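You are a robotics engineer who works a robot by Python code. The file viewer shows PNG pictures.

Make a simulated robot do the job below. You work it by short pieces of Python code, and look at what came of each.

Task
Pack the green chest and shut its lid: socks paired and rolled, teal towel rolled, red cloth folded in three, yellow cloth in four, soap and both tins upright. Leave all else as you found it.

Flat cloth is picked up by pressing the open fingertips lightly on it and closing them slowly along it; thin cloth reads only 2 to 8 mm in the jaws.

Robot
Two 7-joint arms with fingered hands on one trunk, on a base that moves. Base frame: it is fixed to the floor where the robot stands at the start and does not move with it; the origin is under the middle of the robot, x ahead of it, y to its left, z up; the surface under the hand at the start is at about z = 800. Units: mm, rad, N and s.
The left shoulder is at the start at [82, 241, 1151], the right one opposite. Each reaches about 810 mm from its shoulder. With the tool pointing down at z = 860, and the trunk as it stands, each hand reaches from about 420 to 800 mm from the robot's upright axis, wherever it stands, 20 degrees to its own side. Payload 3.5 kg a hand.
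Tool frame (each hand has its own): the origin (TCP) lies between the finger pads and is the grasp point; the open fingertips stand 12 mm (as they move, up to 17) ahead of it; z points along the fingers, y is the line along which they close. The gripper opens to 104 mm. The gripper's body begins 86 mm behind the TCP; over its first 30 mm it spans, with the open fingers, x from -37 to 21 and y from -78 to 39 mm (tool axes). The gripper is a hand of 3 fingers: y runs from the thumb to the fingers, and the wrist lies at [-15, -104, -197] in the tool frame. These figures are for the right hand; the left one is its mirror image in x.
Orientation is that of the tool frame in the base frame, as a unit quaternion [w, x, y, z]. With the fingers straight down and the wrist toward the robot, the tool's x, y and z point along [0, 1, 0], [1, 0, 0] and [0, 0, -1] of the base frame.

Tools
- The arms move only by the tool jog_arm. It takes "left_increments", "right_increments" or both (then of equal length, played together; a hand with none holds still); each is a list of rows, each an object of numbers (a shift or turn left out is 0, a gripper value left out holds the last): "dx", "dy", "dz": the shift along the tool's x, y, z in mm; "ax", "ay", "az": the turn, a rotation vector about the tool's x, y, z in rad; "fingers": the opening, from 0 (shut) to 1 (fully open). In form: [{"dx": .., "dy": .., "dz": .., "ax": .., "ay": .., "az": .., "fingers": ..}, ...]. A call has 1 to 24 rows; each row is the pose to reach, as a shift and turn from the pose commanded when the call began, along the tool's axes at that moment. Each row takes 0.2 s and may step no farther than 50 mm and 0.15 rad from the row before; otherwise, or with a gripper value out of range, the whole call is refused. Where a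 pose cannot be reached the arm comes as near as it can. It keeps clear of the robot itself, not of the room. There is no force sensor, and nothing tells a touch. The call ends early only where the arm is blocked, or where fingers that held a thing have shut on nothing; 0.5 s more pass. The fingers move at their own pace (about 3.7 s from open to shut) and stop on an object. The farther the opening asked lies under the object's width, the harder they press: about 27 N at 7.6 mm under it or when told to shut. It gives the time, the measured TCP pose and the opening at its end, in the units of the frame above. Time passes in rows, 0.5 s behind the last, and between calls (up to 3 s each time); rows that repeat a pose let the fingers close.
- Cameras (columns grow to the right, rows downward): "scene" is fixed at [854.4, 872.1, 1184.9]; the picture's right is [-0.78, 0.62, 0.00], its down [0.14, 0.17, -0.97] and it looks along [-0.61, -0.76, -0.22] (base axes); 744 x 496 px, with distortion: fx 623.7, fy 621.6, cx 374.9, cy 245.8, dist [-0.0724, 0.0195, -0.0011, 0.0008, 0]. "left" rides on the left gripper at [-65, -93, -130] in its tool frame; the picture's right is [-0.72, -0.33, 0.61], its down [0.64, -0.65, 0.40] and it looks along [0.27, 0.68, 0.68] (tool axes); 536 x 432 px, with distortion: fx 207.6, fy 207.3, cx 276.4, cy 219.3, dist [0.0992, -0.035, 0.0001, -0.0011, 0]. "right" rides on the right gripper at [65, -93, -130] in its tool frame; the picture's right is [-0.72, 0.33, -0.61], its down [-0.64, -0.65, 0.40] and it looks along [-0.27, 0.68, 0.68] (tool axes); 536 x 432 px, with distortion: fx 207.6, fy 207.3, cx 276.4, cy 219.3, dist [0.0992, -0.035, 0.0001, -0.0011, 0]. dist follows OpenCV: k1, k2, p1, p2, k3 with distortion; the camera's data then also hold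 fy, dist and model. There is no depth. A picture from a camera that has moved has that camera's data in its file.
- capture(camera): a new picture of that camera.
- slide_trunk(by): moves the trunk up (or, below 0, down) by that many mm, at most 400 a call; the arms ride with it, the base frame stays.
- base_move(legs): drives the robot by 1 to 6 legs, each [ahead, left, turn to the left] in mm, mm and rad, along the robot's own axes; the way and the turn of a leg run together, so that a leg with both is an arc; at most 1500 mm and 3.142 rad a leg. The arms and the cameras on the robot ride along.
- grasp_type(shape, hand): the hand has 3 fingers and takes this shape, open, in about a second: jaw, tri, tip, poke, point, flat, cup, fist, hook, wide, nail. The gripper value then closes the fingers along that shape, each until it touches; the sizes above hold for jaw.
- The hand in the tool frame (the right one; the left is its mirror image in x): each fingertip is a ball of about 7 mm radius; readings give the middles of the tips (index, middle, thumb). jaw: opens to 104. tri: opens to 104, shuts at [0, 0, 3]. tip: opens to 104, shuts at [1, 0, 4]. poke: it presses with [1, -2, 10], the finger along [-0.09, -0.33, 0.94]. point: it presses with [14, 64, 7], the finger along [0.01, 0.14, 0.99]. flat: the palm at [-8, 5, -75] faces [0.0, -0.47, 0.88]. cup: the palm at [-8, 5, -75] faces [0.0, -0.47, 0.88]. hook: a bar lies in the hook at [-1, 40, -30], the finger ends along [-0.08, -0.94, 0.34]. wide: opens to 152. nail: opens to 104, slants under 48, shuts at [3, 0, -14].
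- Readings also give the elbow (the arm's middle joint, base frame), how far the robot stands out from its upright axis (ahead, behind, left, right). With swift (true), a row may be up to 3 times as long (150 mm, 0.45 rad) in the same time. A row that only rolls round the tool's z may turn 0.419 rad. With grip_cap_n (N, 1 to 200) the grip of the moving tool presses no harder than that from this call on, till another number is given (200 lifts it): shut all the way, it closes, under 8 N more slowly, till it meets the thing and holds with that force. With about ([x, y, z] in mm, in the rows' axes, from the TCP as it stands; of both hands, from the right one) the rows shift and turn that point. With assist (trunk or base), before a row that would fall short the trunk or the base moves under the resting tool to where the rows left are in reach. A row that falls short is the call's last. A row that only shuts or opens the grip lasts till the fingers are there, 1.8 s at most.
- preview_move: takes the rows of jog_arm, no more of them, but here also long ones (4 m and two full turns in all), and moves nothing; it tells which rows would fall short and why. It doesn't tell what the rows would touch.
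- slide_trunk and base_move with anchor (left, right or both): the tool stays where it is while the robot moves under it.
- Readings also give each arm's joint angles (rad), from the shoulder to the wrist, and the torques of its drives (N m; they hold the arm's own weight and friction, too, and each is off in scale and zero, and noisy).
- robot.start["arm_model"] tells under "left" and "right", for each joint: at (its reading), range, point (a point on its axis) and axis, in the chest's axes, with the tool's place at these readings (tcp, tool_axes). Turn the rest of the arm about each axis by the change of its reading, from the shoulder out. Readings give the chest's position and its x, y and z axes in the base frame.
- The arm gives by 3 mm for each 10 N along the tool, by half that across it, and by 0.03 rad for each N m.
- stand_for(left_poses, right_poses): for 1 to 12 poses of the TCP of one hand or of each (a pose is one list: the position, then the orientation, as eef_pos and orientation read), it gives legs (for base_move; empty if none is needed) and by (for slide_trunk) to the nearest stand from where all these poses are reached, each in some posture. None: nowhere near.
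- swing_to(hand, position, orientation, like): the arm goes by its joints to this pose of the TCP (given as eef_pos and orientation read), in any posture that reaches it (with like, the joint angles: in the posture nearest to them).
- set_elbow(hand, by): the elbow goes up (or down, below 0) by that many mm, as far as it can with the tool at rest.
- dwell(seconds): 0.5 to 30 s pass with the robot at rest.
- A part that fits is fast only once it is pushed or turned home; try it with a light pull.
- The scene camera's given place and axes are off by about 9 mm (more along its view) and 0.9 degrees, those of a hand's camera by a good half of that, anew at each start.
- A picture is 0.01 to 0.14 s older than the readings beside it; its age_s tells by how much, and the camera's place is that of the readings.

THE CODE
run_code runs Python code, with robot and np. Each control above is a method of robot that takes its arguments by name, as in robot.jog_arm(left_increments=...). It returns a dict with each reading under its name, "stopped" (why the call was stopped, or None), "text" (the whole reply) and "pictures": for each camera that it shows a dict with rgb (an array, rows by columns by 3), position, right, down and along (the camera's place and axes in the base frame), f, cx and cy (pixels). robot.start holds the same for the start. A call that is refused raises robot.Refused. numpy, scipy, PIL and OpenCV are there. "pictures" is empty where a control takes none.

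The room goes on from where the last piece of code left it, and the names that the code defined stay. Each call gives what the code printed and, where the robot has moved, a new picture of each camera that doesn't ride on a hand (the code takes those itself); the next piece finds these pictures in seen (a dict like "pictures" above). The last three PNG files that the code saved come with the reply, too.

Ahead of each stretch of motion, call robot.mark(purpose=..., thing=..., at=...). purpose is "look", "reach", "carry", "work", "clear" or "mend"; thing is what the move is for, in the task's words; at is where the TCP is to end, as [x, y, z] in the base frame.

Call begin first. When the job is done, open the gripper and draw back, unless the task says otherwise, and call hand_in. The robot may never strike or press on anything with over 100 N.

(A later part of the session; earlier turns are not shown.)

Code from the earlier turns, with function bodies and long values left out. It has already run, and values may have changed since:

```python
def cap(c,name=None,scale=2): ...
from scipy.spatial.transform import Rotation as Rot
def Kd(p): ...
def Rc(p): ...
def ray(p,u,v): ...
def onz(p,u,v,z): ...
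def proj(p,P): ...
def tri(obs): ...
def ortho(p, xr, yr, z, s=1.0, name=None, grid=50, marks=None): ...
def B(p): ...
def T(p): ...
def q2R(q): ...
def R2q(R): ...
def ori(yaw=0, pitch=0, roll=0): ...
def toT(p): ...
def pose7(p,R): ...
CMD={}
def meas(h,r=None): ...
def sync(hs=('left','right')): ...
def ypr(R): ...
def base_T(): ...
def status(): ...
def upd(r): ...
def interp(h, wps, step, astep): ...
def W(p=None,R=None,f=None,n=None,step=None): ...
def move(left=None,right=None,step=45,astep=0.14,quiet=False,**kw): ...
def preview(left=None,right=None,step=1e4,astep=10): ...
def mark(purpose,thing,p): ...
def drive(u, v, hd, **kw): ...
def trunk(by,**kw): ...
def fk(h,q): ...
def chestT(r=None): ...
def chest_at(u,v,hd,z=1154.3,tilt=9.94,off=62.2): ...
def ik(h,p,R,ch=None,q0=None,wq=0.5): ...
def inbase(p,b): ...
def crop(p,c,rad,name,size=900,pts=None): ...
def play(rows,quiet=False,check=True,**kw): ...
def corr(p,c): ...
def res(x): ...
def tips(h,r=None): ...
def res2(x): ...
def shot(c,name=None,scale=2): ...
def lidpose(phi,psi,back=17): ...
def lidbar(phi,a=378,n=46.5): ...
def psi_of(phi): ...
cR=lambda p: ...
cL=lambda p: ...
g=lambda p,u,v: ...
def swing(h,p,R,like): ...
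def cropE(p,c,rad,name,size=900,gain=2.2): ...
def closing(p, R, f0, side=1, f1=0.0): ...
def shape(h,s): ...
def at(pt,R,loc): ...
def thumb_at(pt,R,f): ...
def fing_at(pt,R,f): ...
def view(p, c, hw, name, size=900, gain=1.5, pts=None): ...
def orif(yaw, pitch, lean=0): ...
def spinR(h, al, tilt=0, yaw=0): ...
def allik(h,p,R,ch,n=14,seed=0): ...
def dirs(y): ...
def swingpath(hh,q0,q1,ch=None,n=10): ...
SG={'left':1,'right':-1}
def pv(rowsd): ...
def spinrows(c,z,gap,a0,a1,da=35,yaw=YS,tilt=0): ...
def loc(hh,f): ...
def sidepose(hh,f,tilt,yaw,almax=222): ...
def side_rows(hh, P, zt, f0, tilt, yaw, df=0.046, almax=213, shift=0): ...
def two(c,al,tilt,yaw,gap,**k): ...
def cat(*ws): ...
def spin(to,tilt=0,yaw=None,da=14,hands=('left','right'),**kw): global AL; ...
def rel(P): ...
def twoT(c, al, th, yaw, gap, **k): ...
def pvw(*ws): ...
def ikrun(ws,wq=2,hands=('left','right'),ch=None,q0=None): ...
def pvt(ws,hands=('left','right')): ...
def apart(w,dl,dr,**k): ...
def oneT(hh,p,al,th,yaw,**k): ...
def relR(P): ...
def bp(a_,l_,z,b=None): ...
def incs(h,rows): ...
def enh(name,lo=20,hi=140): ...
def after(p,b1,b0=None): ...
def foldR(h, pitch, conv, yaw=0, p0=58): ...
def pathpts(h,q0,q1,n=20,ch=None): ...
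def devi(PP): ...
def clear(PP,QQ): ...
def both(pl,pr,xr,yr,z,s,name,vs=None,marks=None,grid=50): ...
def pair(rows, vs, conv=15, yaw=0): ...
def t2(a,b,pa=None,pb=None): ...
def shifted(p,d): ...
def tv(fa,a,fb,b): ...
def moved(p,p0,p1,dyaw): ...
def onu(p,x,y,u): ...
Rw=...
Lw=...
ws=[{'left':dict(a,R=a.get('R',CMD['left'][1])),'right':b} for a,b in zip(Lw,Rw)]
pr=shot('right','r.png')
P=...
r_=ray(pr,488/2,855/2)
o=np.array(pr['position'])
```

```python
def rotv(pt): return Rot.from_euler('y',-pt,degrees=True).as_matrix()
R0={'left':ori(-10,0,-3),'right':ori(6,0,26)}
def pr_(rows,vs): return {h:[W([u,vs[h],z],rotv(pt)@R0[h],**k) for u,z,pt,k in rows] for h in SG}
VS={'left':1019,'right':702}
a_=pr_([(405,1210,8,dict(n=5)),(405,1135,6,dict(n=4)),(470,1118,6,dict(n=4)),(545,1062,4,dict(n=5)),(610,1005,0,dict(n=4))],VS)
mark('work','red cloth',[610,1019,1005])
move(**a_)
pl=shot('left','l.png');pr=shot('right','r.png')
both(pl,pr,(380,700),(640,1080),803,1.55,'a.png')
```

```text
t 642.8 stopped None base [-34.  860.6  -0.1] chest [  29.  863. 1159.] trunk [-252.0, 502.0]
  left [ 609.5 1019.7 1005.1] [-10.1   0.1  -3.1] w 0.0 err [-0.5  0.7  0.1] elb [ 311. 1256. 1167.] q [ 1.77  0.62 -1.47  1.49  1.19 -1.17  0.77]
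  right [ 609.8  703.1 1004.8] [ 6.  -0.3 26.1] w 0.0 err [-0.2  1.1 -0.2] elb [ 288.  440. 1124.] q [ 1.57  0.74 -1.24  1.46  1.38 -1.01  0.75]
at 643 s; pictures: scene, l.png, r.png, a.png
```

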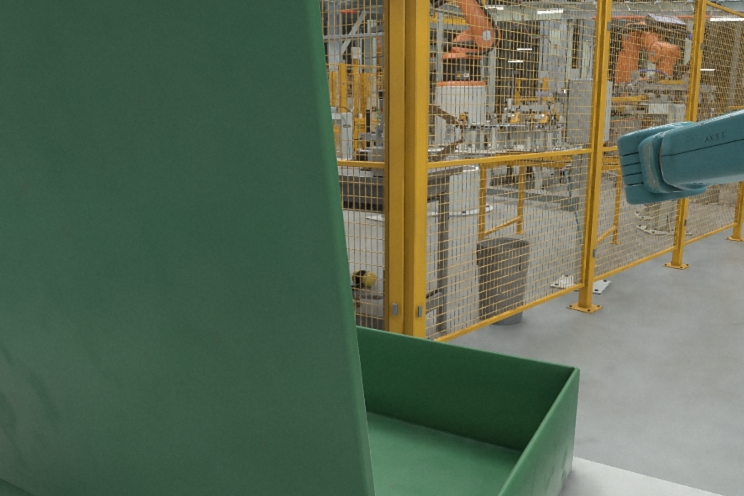

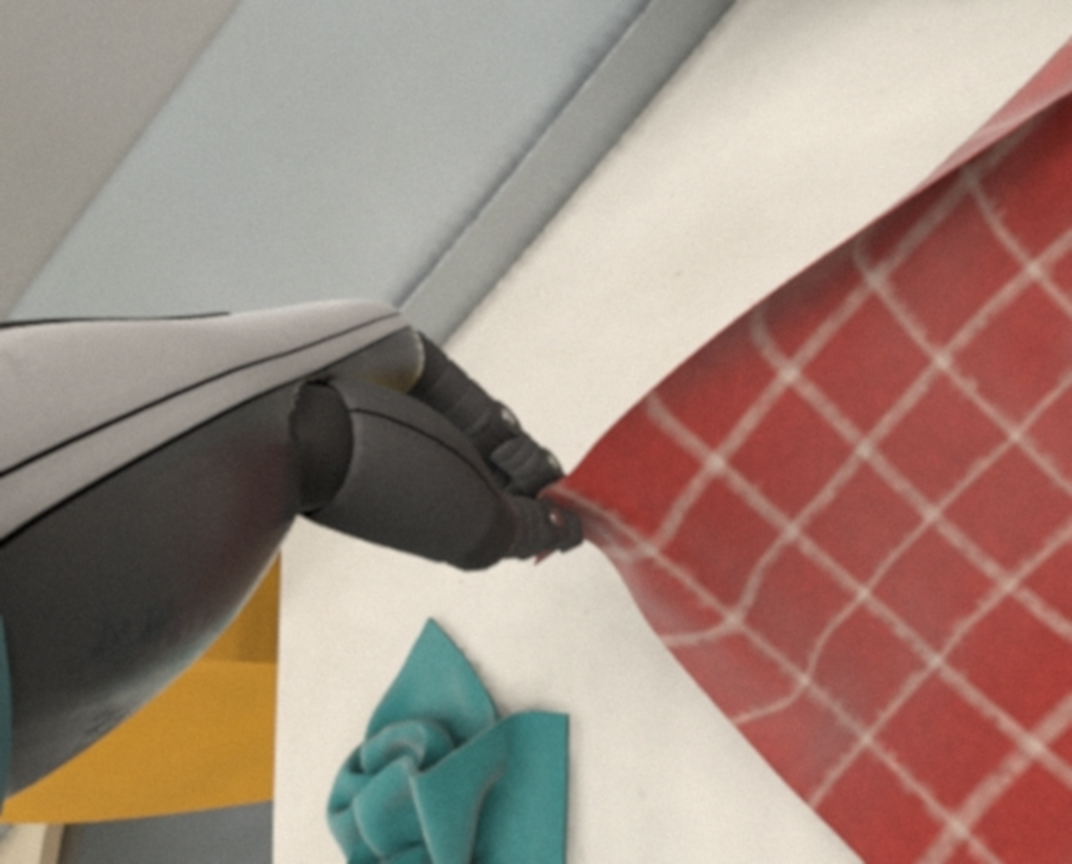

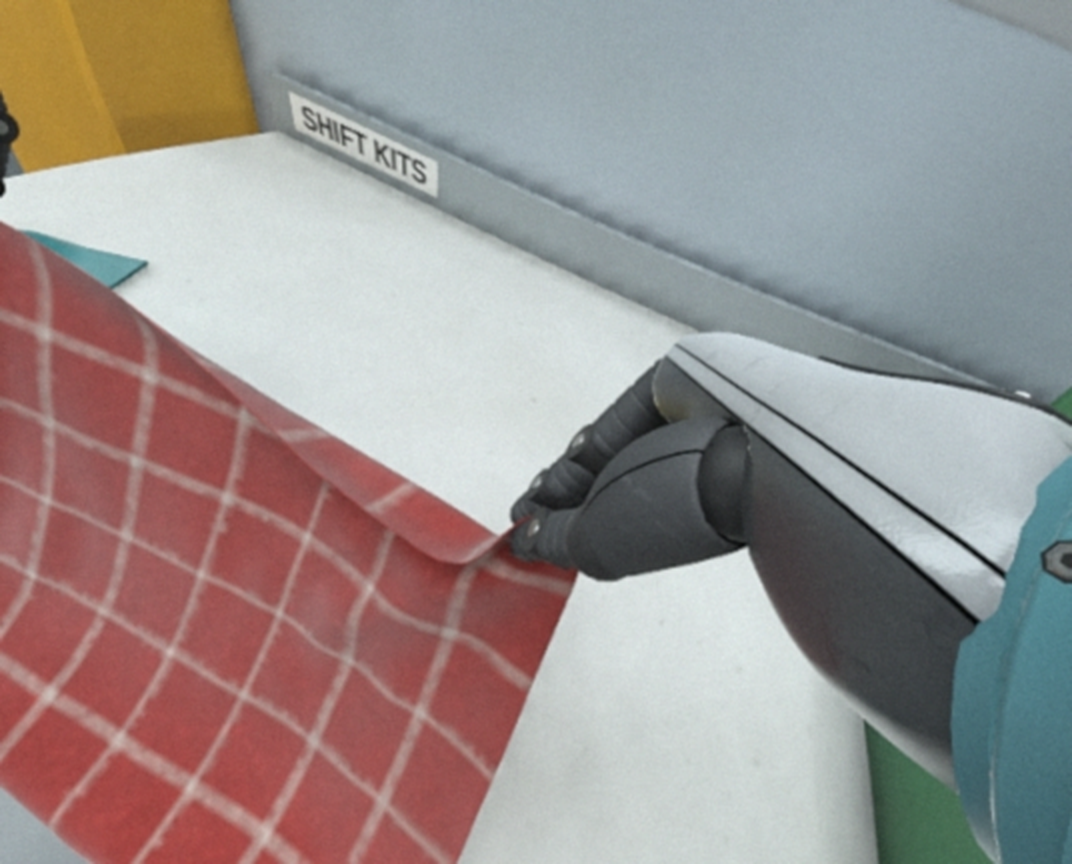

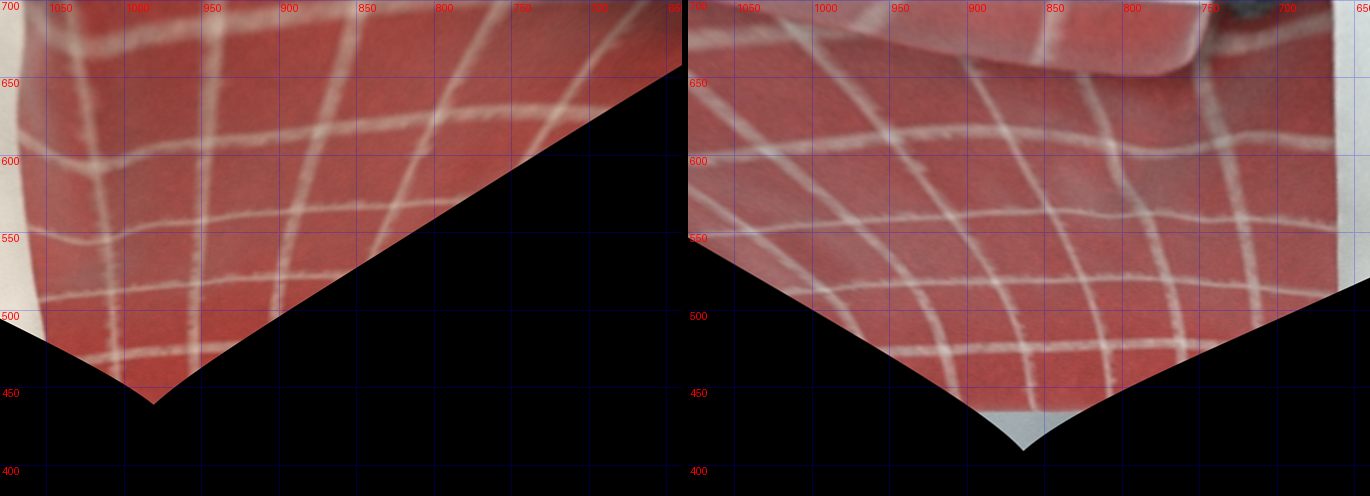

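```python
VS={'left':1019,'right':685}
mark('work','red cloth',[712,1019,938])
move(**pr_([(665,972,2,dict(n=4)),(712,938,5,dict(n=4))],VS))
pl=shot('left','l.png');pr=shot('right','r.png')
both(pl,pr,(440,760),(640,1080),803,1.55,'a.png')
```

```text
t 645.5 stopped None base [-33.9 860.6  -0.1] chest [  30.  863. 1157.] trunk [-252.0, 502.0]
  left [ 711.8 1020.3  938.4] [-10.    4.9  -2.1] w 0.0 err [-0.2  1.3  0.4] elb [ 343. 1180. 1130.] q [ 1.65  0.35 -1.48  0.88  1.19 -0.88  0.46]
  right [711.5 685.8 937.2] [ 5.9  4.9 25.6] w 0.0 err [-0.5  0.8 -0.8] elb [ 329.  521. 1098.] q [ 1.51  0.43 -1.19  0.77  1.52 -0.81  0.21]
at 646 s; pictures: scene, l.png, r.png, a.png
```

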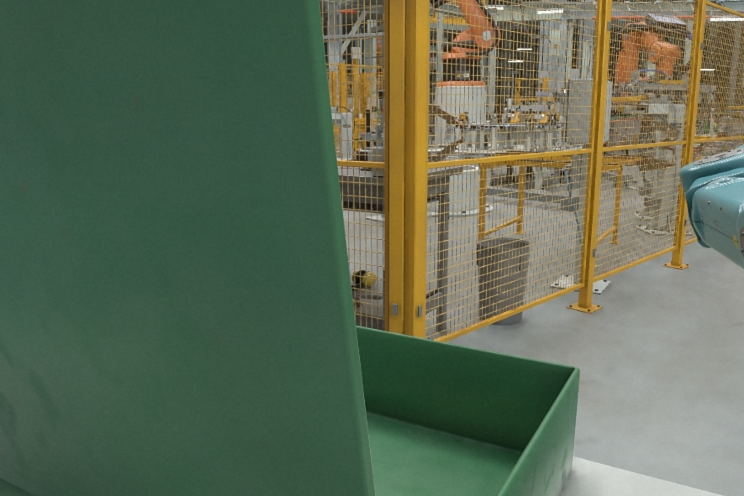

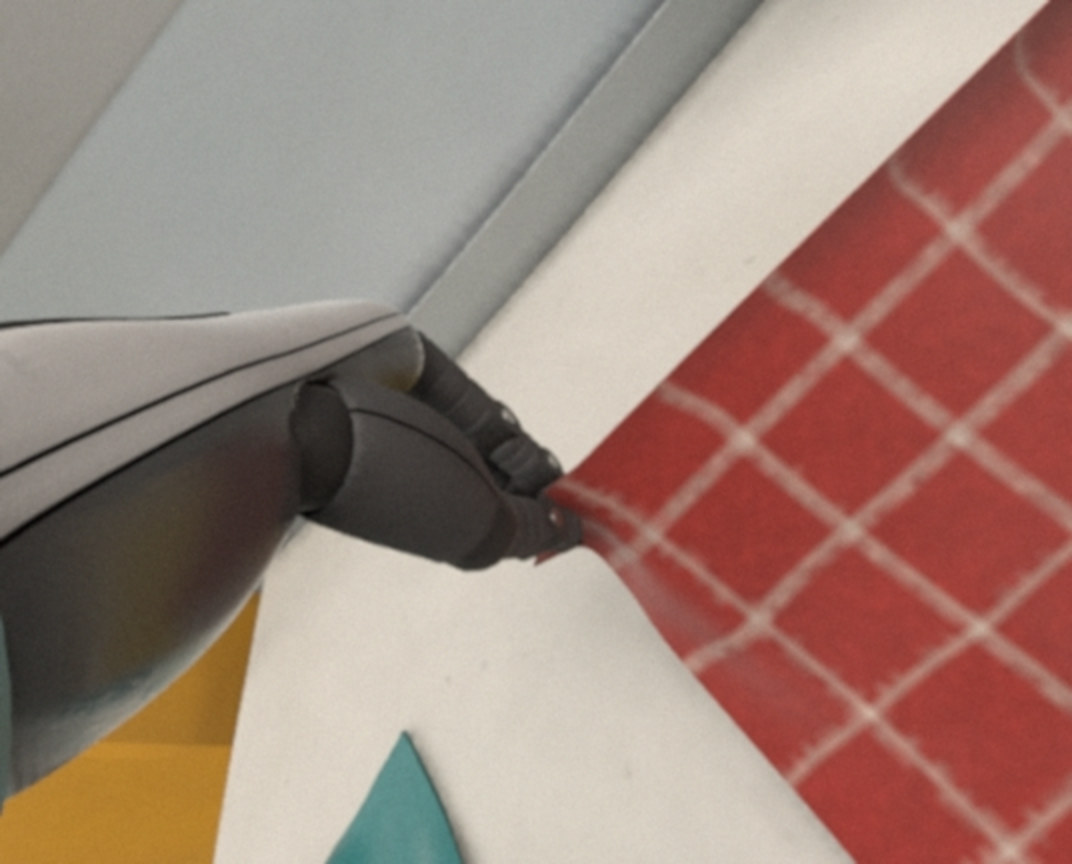

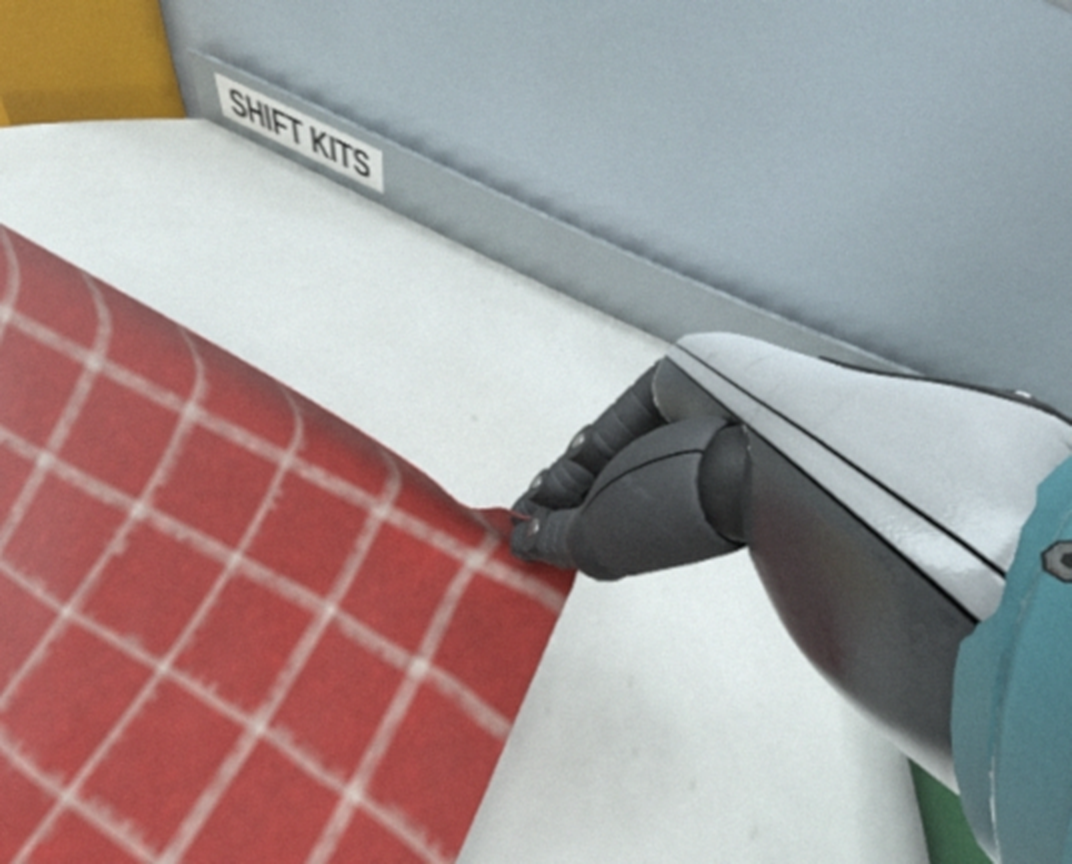

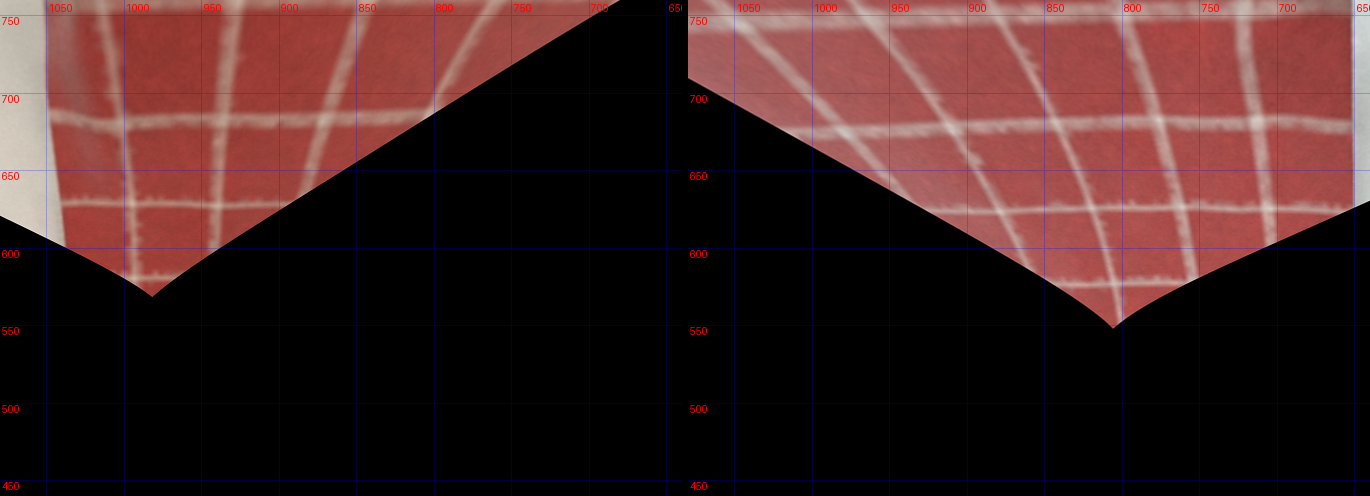

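```python
mark('work','red cloth',[590,1019,862])
move(**pr_([(738,938,17,dict(n=4)),(738,938,17,dict(n=1)),(680,918,20,dict(n=4)),(625,890,26,dict(n=4)),(590,862,31,dict(n=3))],VS))
pl=shot('left','l.png');pr=shot('right','r.png')
both(pl,pr,(400,720),(640,1080),803,1.55,'a.png')
```

```text
t 649.8 stopped None base [-33.9 860.6  -0.1] chest [  30.  863. 1157.] trunk [-252.0, 502.0]
  left [ 589.7 1019.8  861.9] [-11.8  30.7   2.9] w 0.0 err [-0.3  0.8 -0.1] elb [ 255. 1293. 1036.] q [ 1.21  0.77 -1.48  1.84 -0.08 -0.92  1.43]
  right [589.8 685.1 861.9] [ 7.1 30.8 22.5] w 0.0 err [-0.2  0.1 -0.1] elb [191. 417. 984.] q [ 0.79  0.82 -0.9   1.72  0.35 -0.38  1.02]
at 650 s; pictures: scene, l.png, r.png, a.png
```

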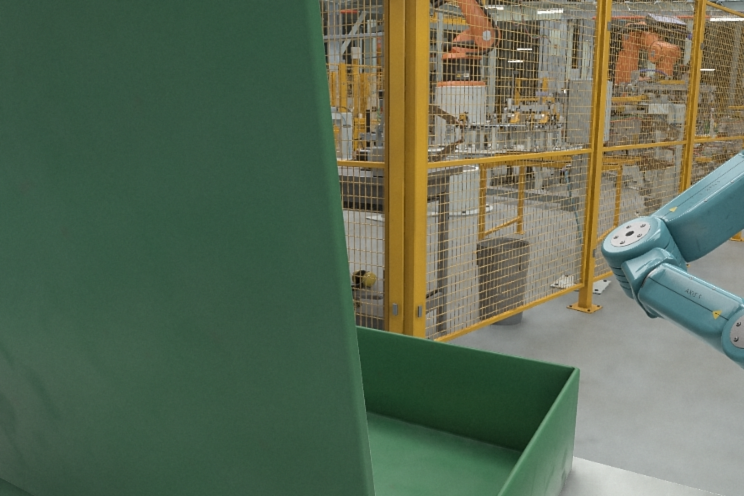

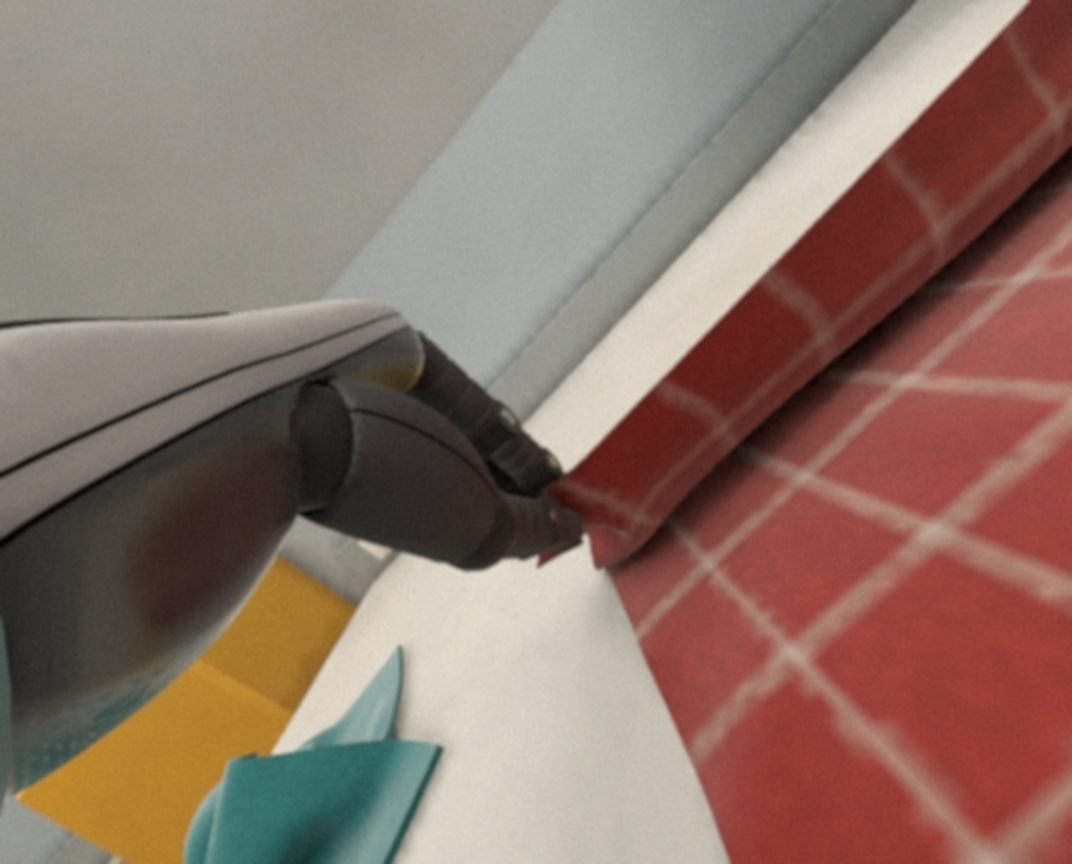

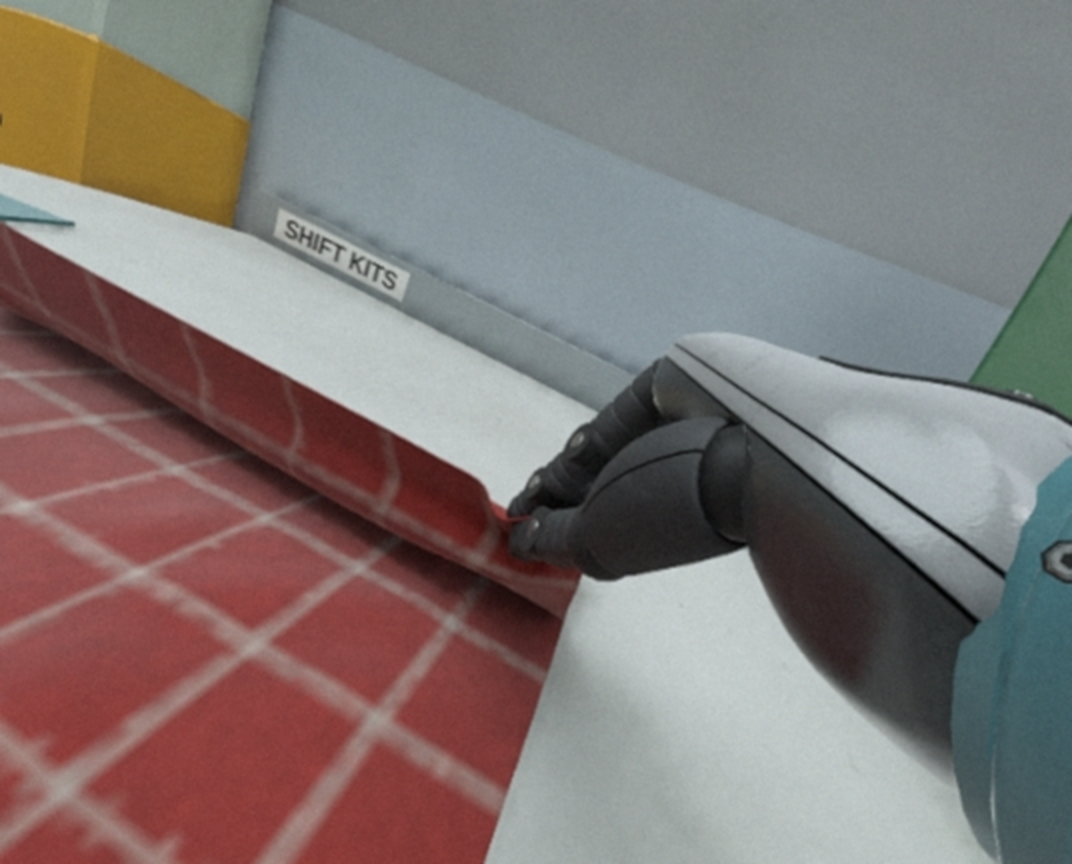

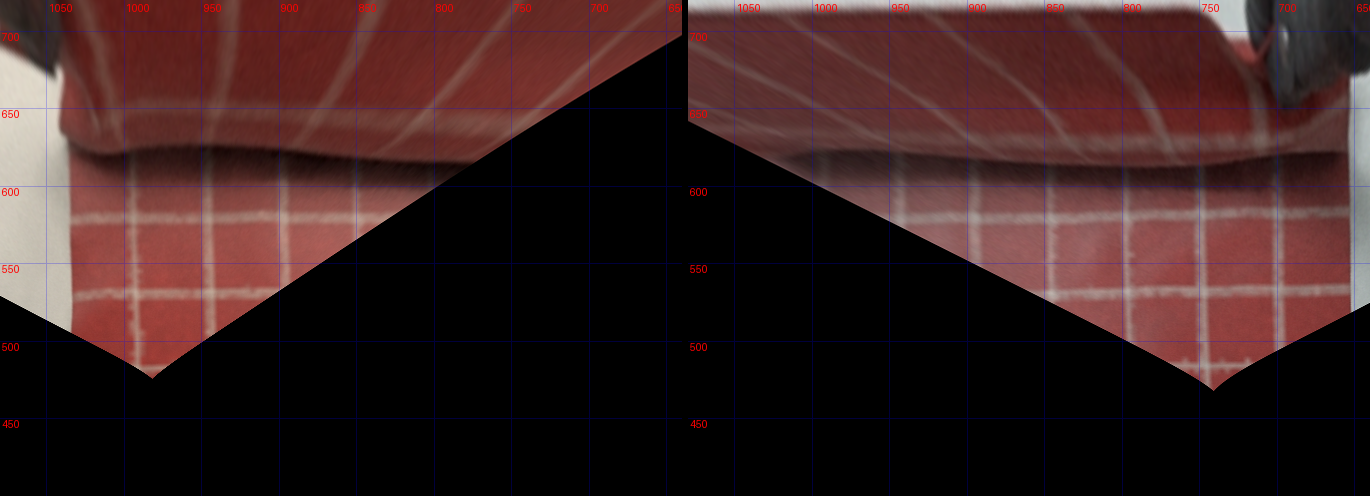

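```python
VS={'left':1002,'right':671}
mark('work','red cloth',[545,1002,824])
move(**pr_([(556,840,35,dict(n=5)),(545,824,37,dict(n=3))],VS))
pl=shot('left','l.png');pr=shot('right','r.png')
both(pl,pr,(400,720),(640,1080),803,1.55,'a.png')
print(tips('left').round(),tips('right').round())
```

```text
t 652.1 stopped None base [-33.9 860.6  -0.1] chest [  30.  863. 1158.] trunk [-252.0, 502.0]
  left [ 544.5 1003.3  824.1] [-12.5  36.3   4.4] w 0.0 err [-0.5  1.3  0.1] elb [ 231. 1289.  999.] q [ 1.02  0.75 -1.5   1.91 -0.44 -1.02  1.59]
  right [544.8 671.8 824.4] [ 7.5 36.8 21.4] w 0.0 err [-0.2  0.8  0.4] elb [127. 423. 941.] q [ 0.42  0.78 -0.64  1.78  0.06 -0.24  1.04]
[[ 549.  998.  822.]
 [ 550. 1013.  822.]
 [ 541. 1005.  816.]] [[547. 680. 824.]
 [553. 663. 819.]
 [542. 672. 818.]]
at 652 s; pictures: scene, l.png, r.png, a.png
```

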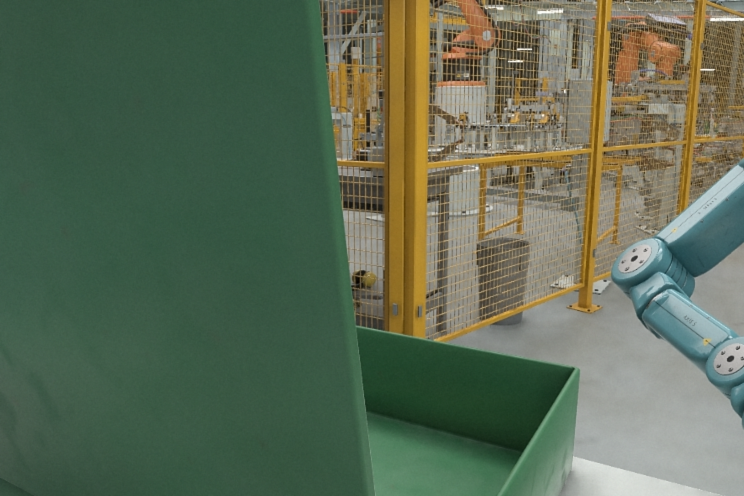

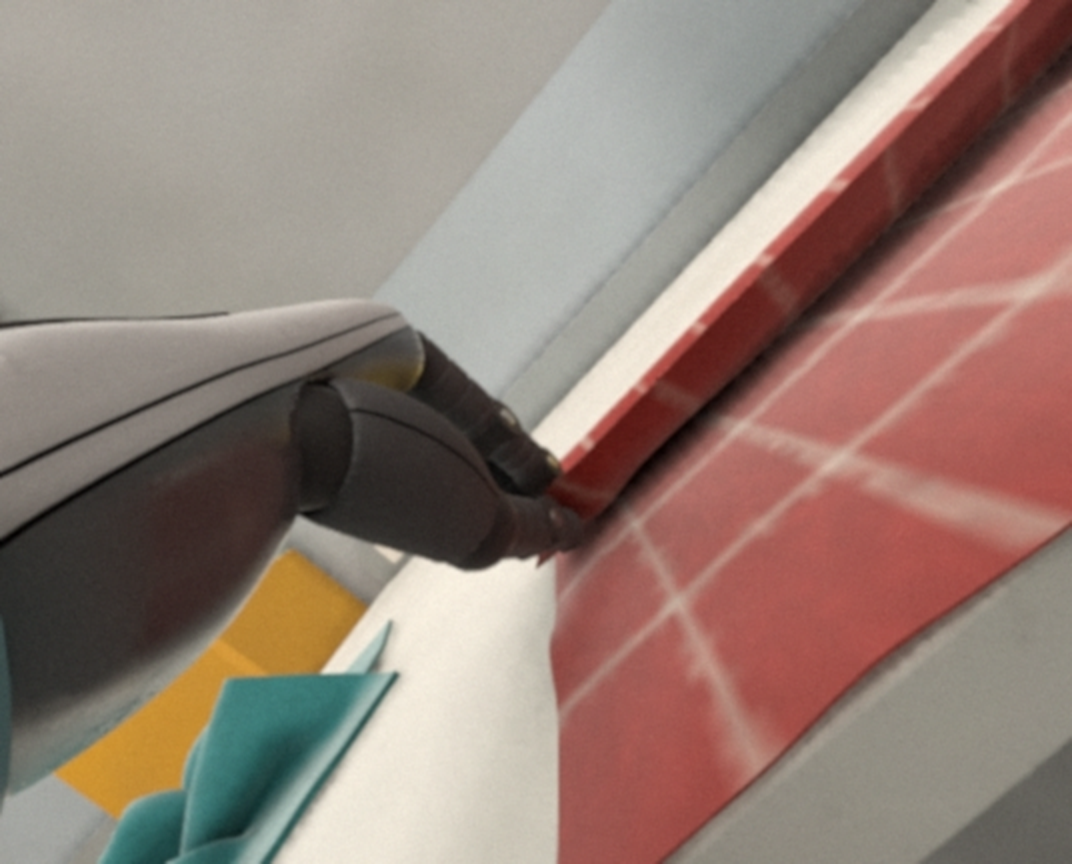

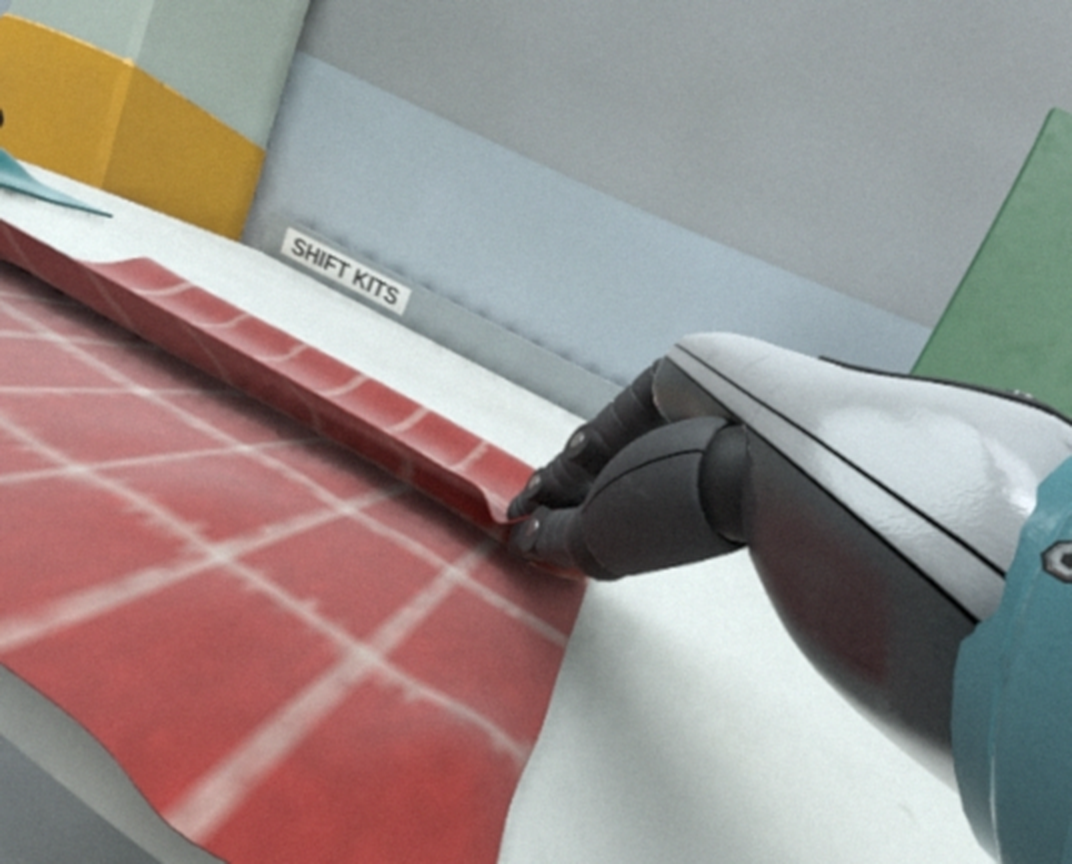

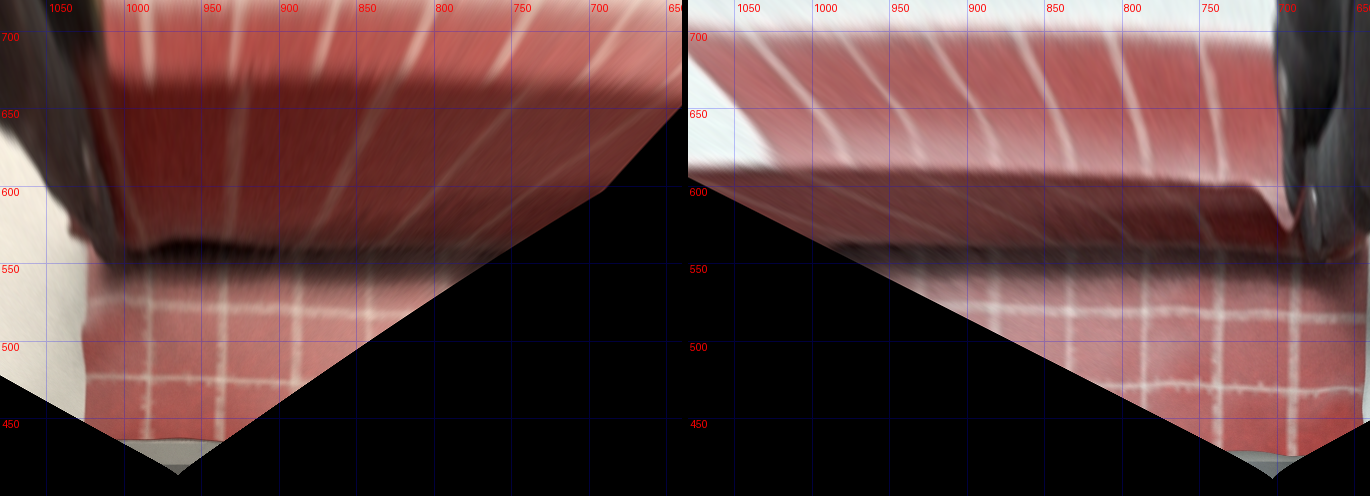

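```python
VS={'left':996,'right':665}
mark('mend','red cloth',[588,996,850])
move(**pr_([(600,876,30,dict(n=4)),(665,908,22,dict(n=4)),(625,885,27,dict(n=3)),(590,850,33,dict(n=4))],VS))
pl=shot('left','l.png');pr=shot('right','r.png')
both(pl,pr,(400,720),(640,1080),802,1.55,'a.png')
```

```text
t 655.6 stopped None base [-33.9 860.6  -0.1] chest [  30.  863. 1158.] trunk [-252.0, 502.0]
  left [590.1 996.9 850. ] [-11.7  32.4   3.3] w 0.0 err [ 0.1  0.9 -0. ] elb [ 263. 1275. 1023.] q [ 1.17  0.7  -1.49  1.8  -0.18 -0.96  1.48]
  right [590.1 665.  850. ] [ 7.2 32.8 22.1] w 0.0 err [ 0.1  0.  -0. ] elb [182. 411. 984.] q [ 0.75  0.85 -0.9   1.67  0.28 -0.28  1.06]
at 656 s; pictures: scene, l.png, r.png, a.png
```

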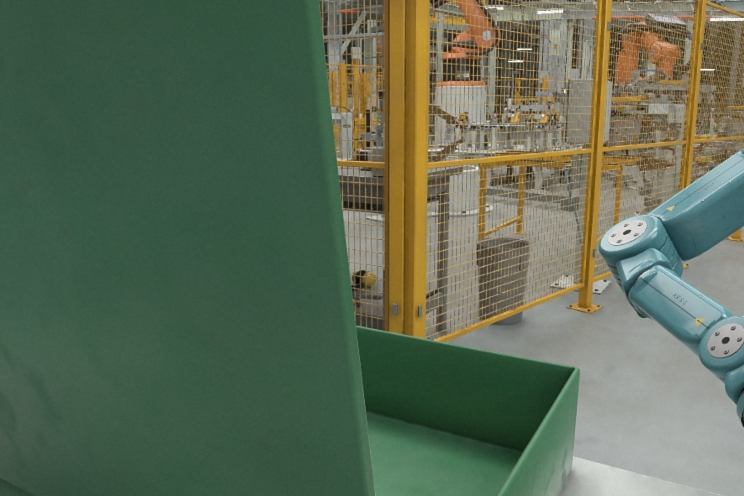

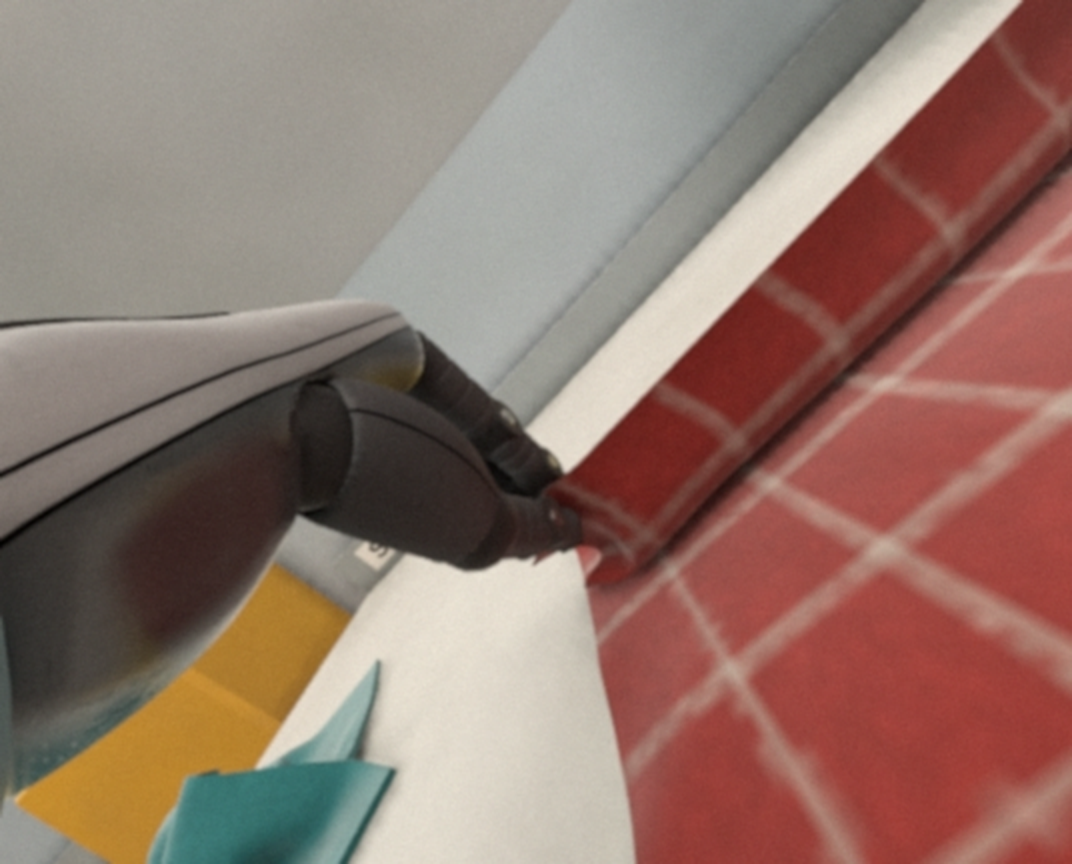

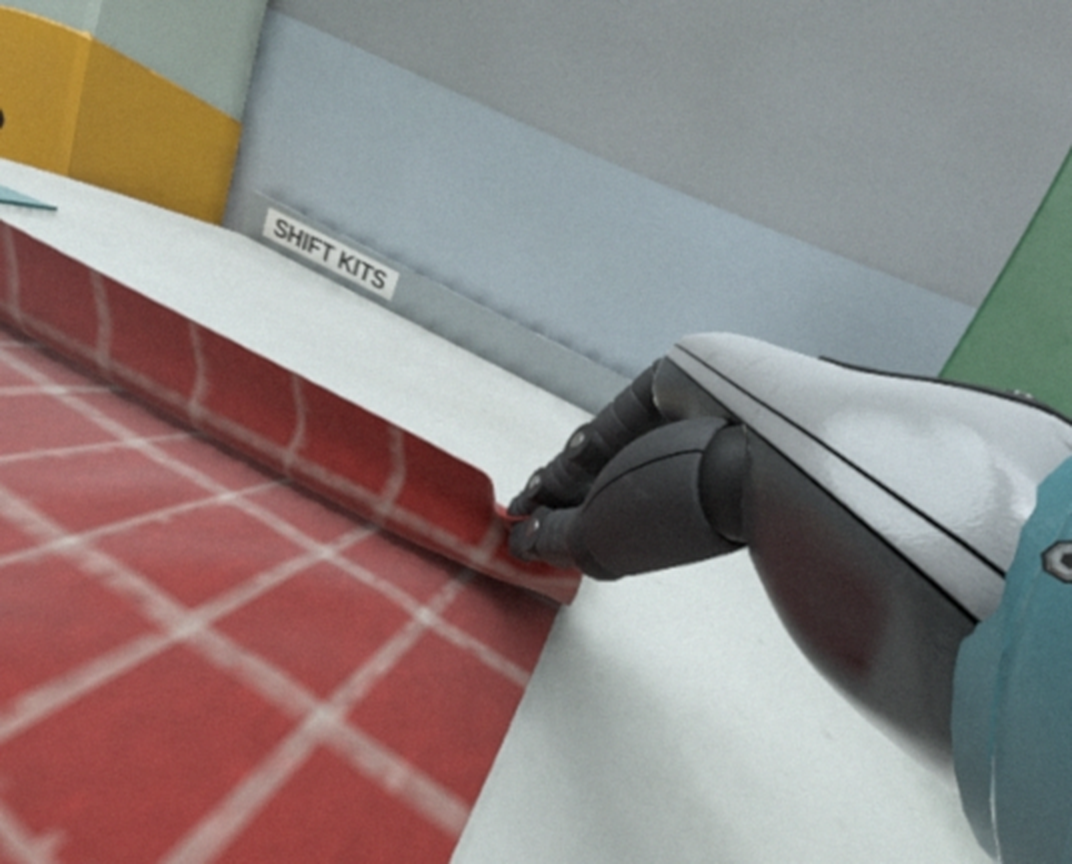

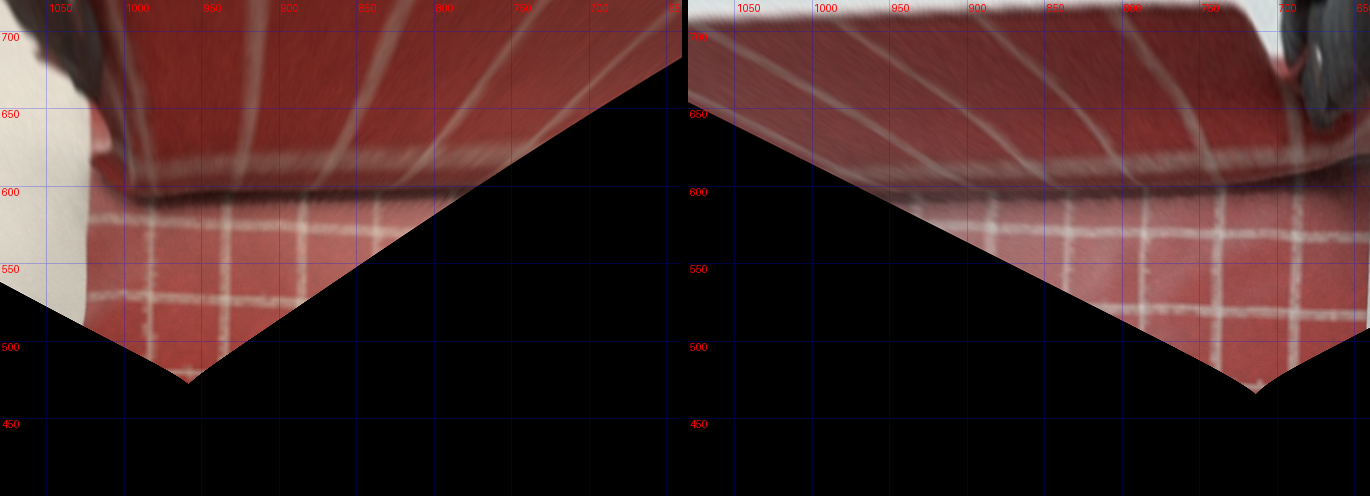

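```python
VS={'left':994,'right':664}
a_=pr_([(640,895,27,dict(n=3)),(700,922,20,dict(n=4)),(700,912,20,dict(n=2)),(648,884,26,dict(n=4)),(603,846,33,dict(n=4))],VS)
for w in a_['left']: w['p'][0]+=4
for w in a_['right']: w['p'][0]-=3
mark('mend','red cloth',[607,994,846])
move(**a_)
pl=shot('left','l.png');pr=shot('right','r.png')
both(pl,pr,(400,720),(620,1060),802,1.55,'a.png')
```

```text
t 659.5 stopped None base [-33.9 860.6  -0.1] chest [  30.  863. 1159.] trunk [-252.0, 502.0]
  left [607.  995.7 846.2] [-11.8  32.5   3.6] w 0.0 err [-0.   1.7  0.2] elb [ 269. 1266. 1023.] q [ 1.18  0.66 -1.49  1.72 -0.17 -0.91  1.48]
  right [599.9 664.6 845.9] [ 6.9 32.6 22.3] w 0.0 err [-0.1  0.6 -0.1] elb [190. 415. 986.] q [ 0.79  0.83 -0.94  1.61  0.26 -0.25  1.1 ]
at 660 s; pictures: scene, l.png, r.png, a.png
```

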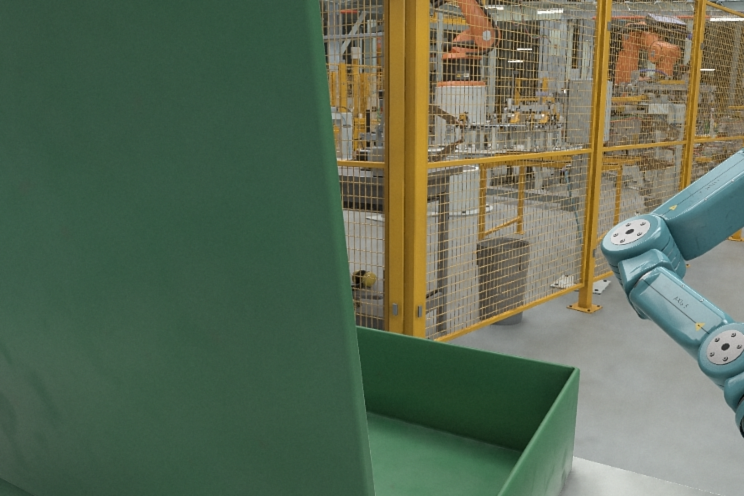

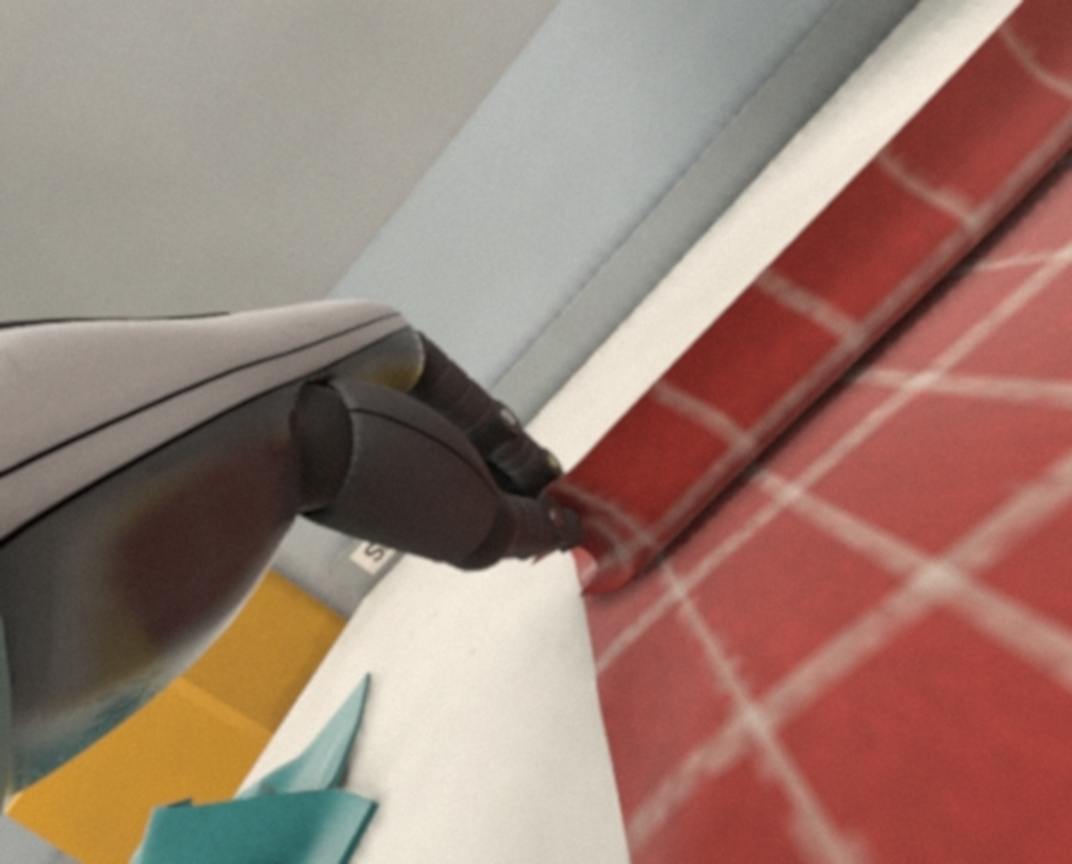

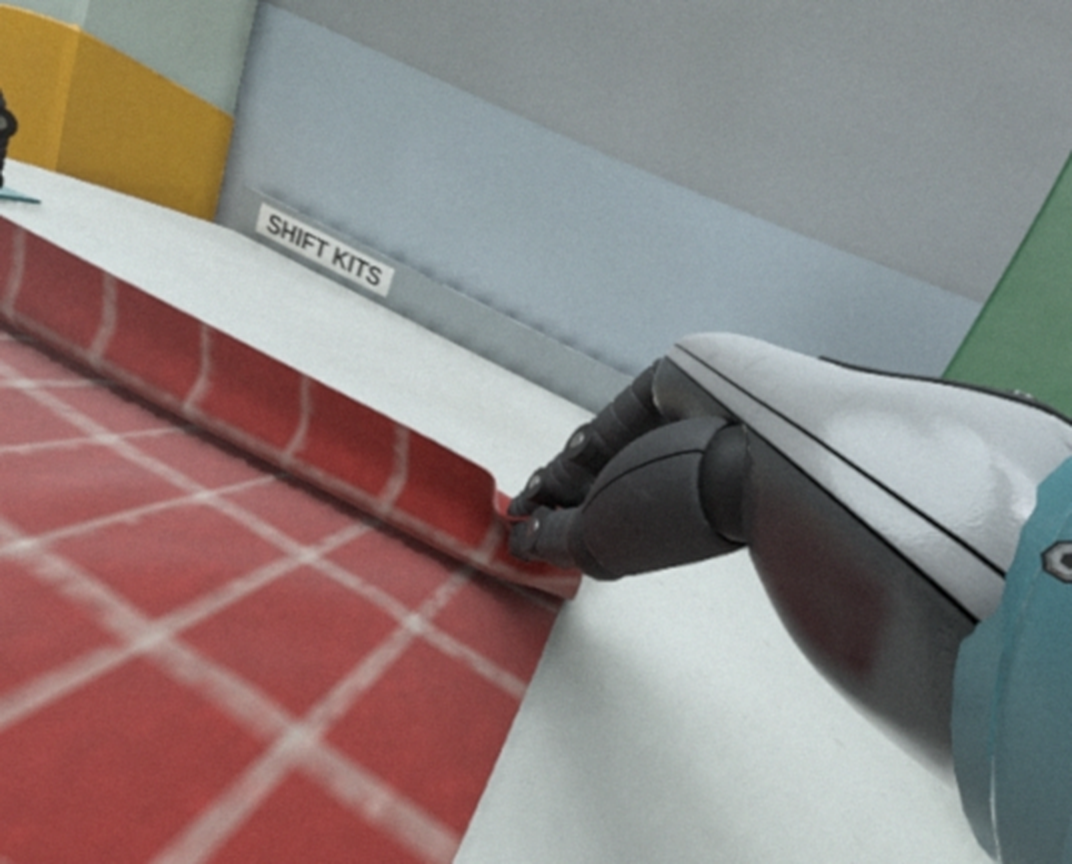

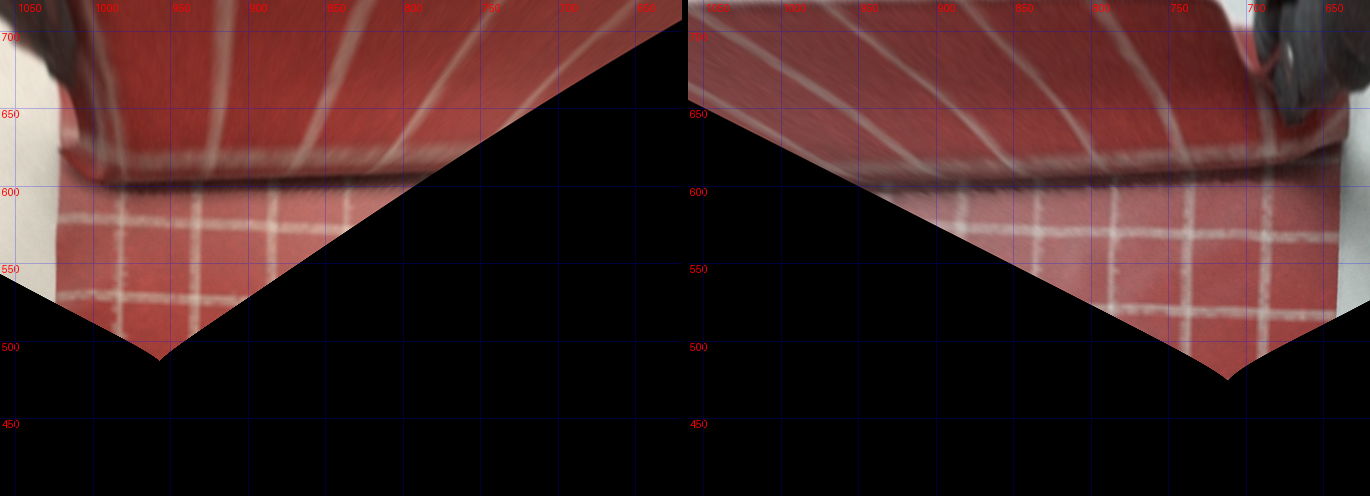

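```python
a_=pr_([(577,822,36,dict(n=4)),(574,823,30,dict(f=0.15,n=3)),(560,826,20,dict(f=0.38,n=4)),(540,850,12,dict(n=2))],VS)
for w in a_['left']: w['p'][0]+=2
mark('clear','red cloth',[540,994,850])
move(**a_)
pl=shot('left','l.png');pr=shot('right','r.png')
both(pl,pr,(400,720),(620,1060),803,1.55,'a.png')
```

```text
t 662.9 stopped None base [-33.9 860.6  -0.1] chest [  30.  863. 1158.] trunk [-252.0, 502.0]
  left [541.8 995.1 849.9] [-10.1  12.2  -0.7] w 38.2 err [-0.2  1.1 -0.1] elb [ 274. 1283. 1058.] q [ 1.32  0.73 -1.5   1.9   0.41 -1.08  1.26]
  right [539.6 664.2 849.1] [ 6.3 11.8 24.4] w 38.6 err [-0.4  0.2 -0.9] elb [ 199.  382. 1050.] q [ 1.08  1.01 -1.24  1.82  0.78 -0.53  1.02]
at 663 s; pictures: scene, l.png, r.png, a.png
```

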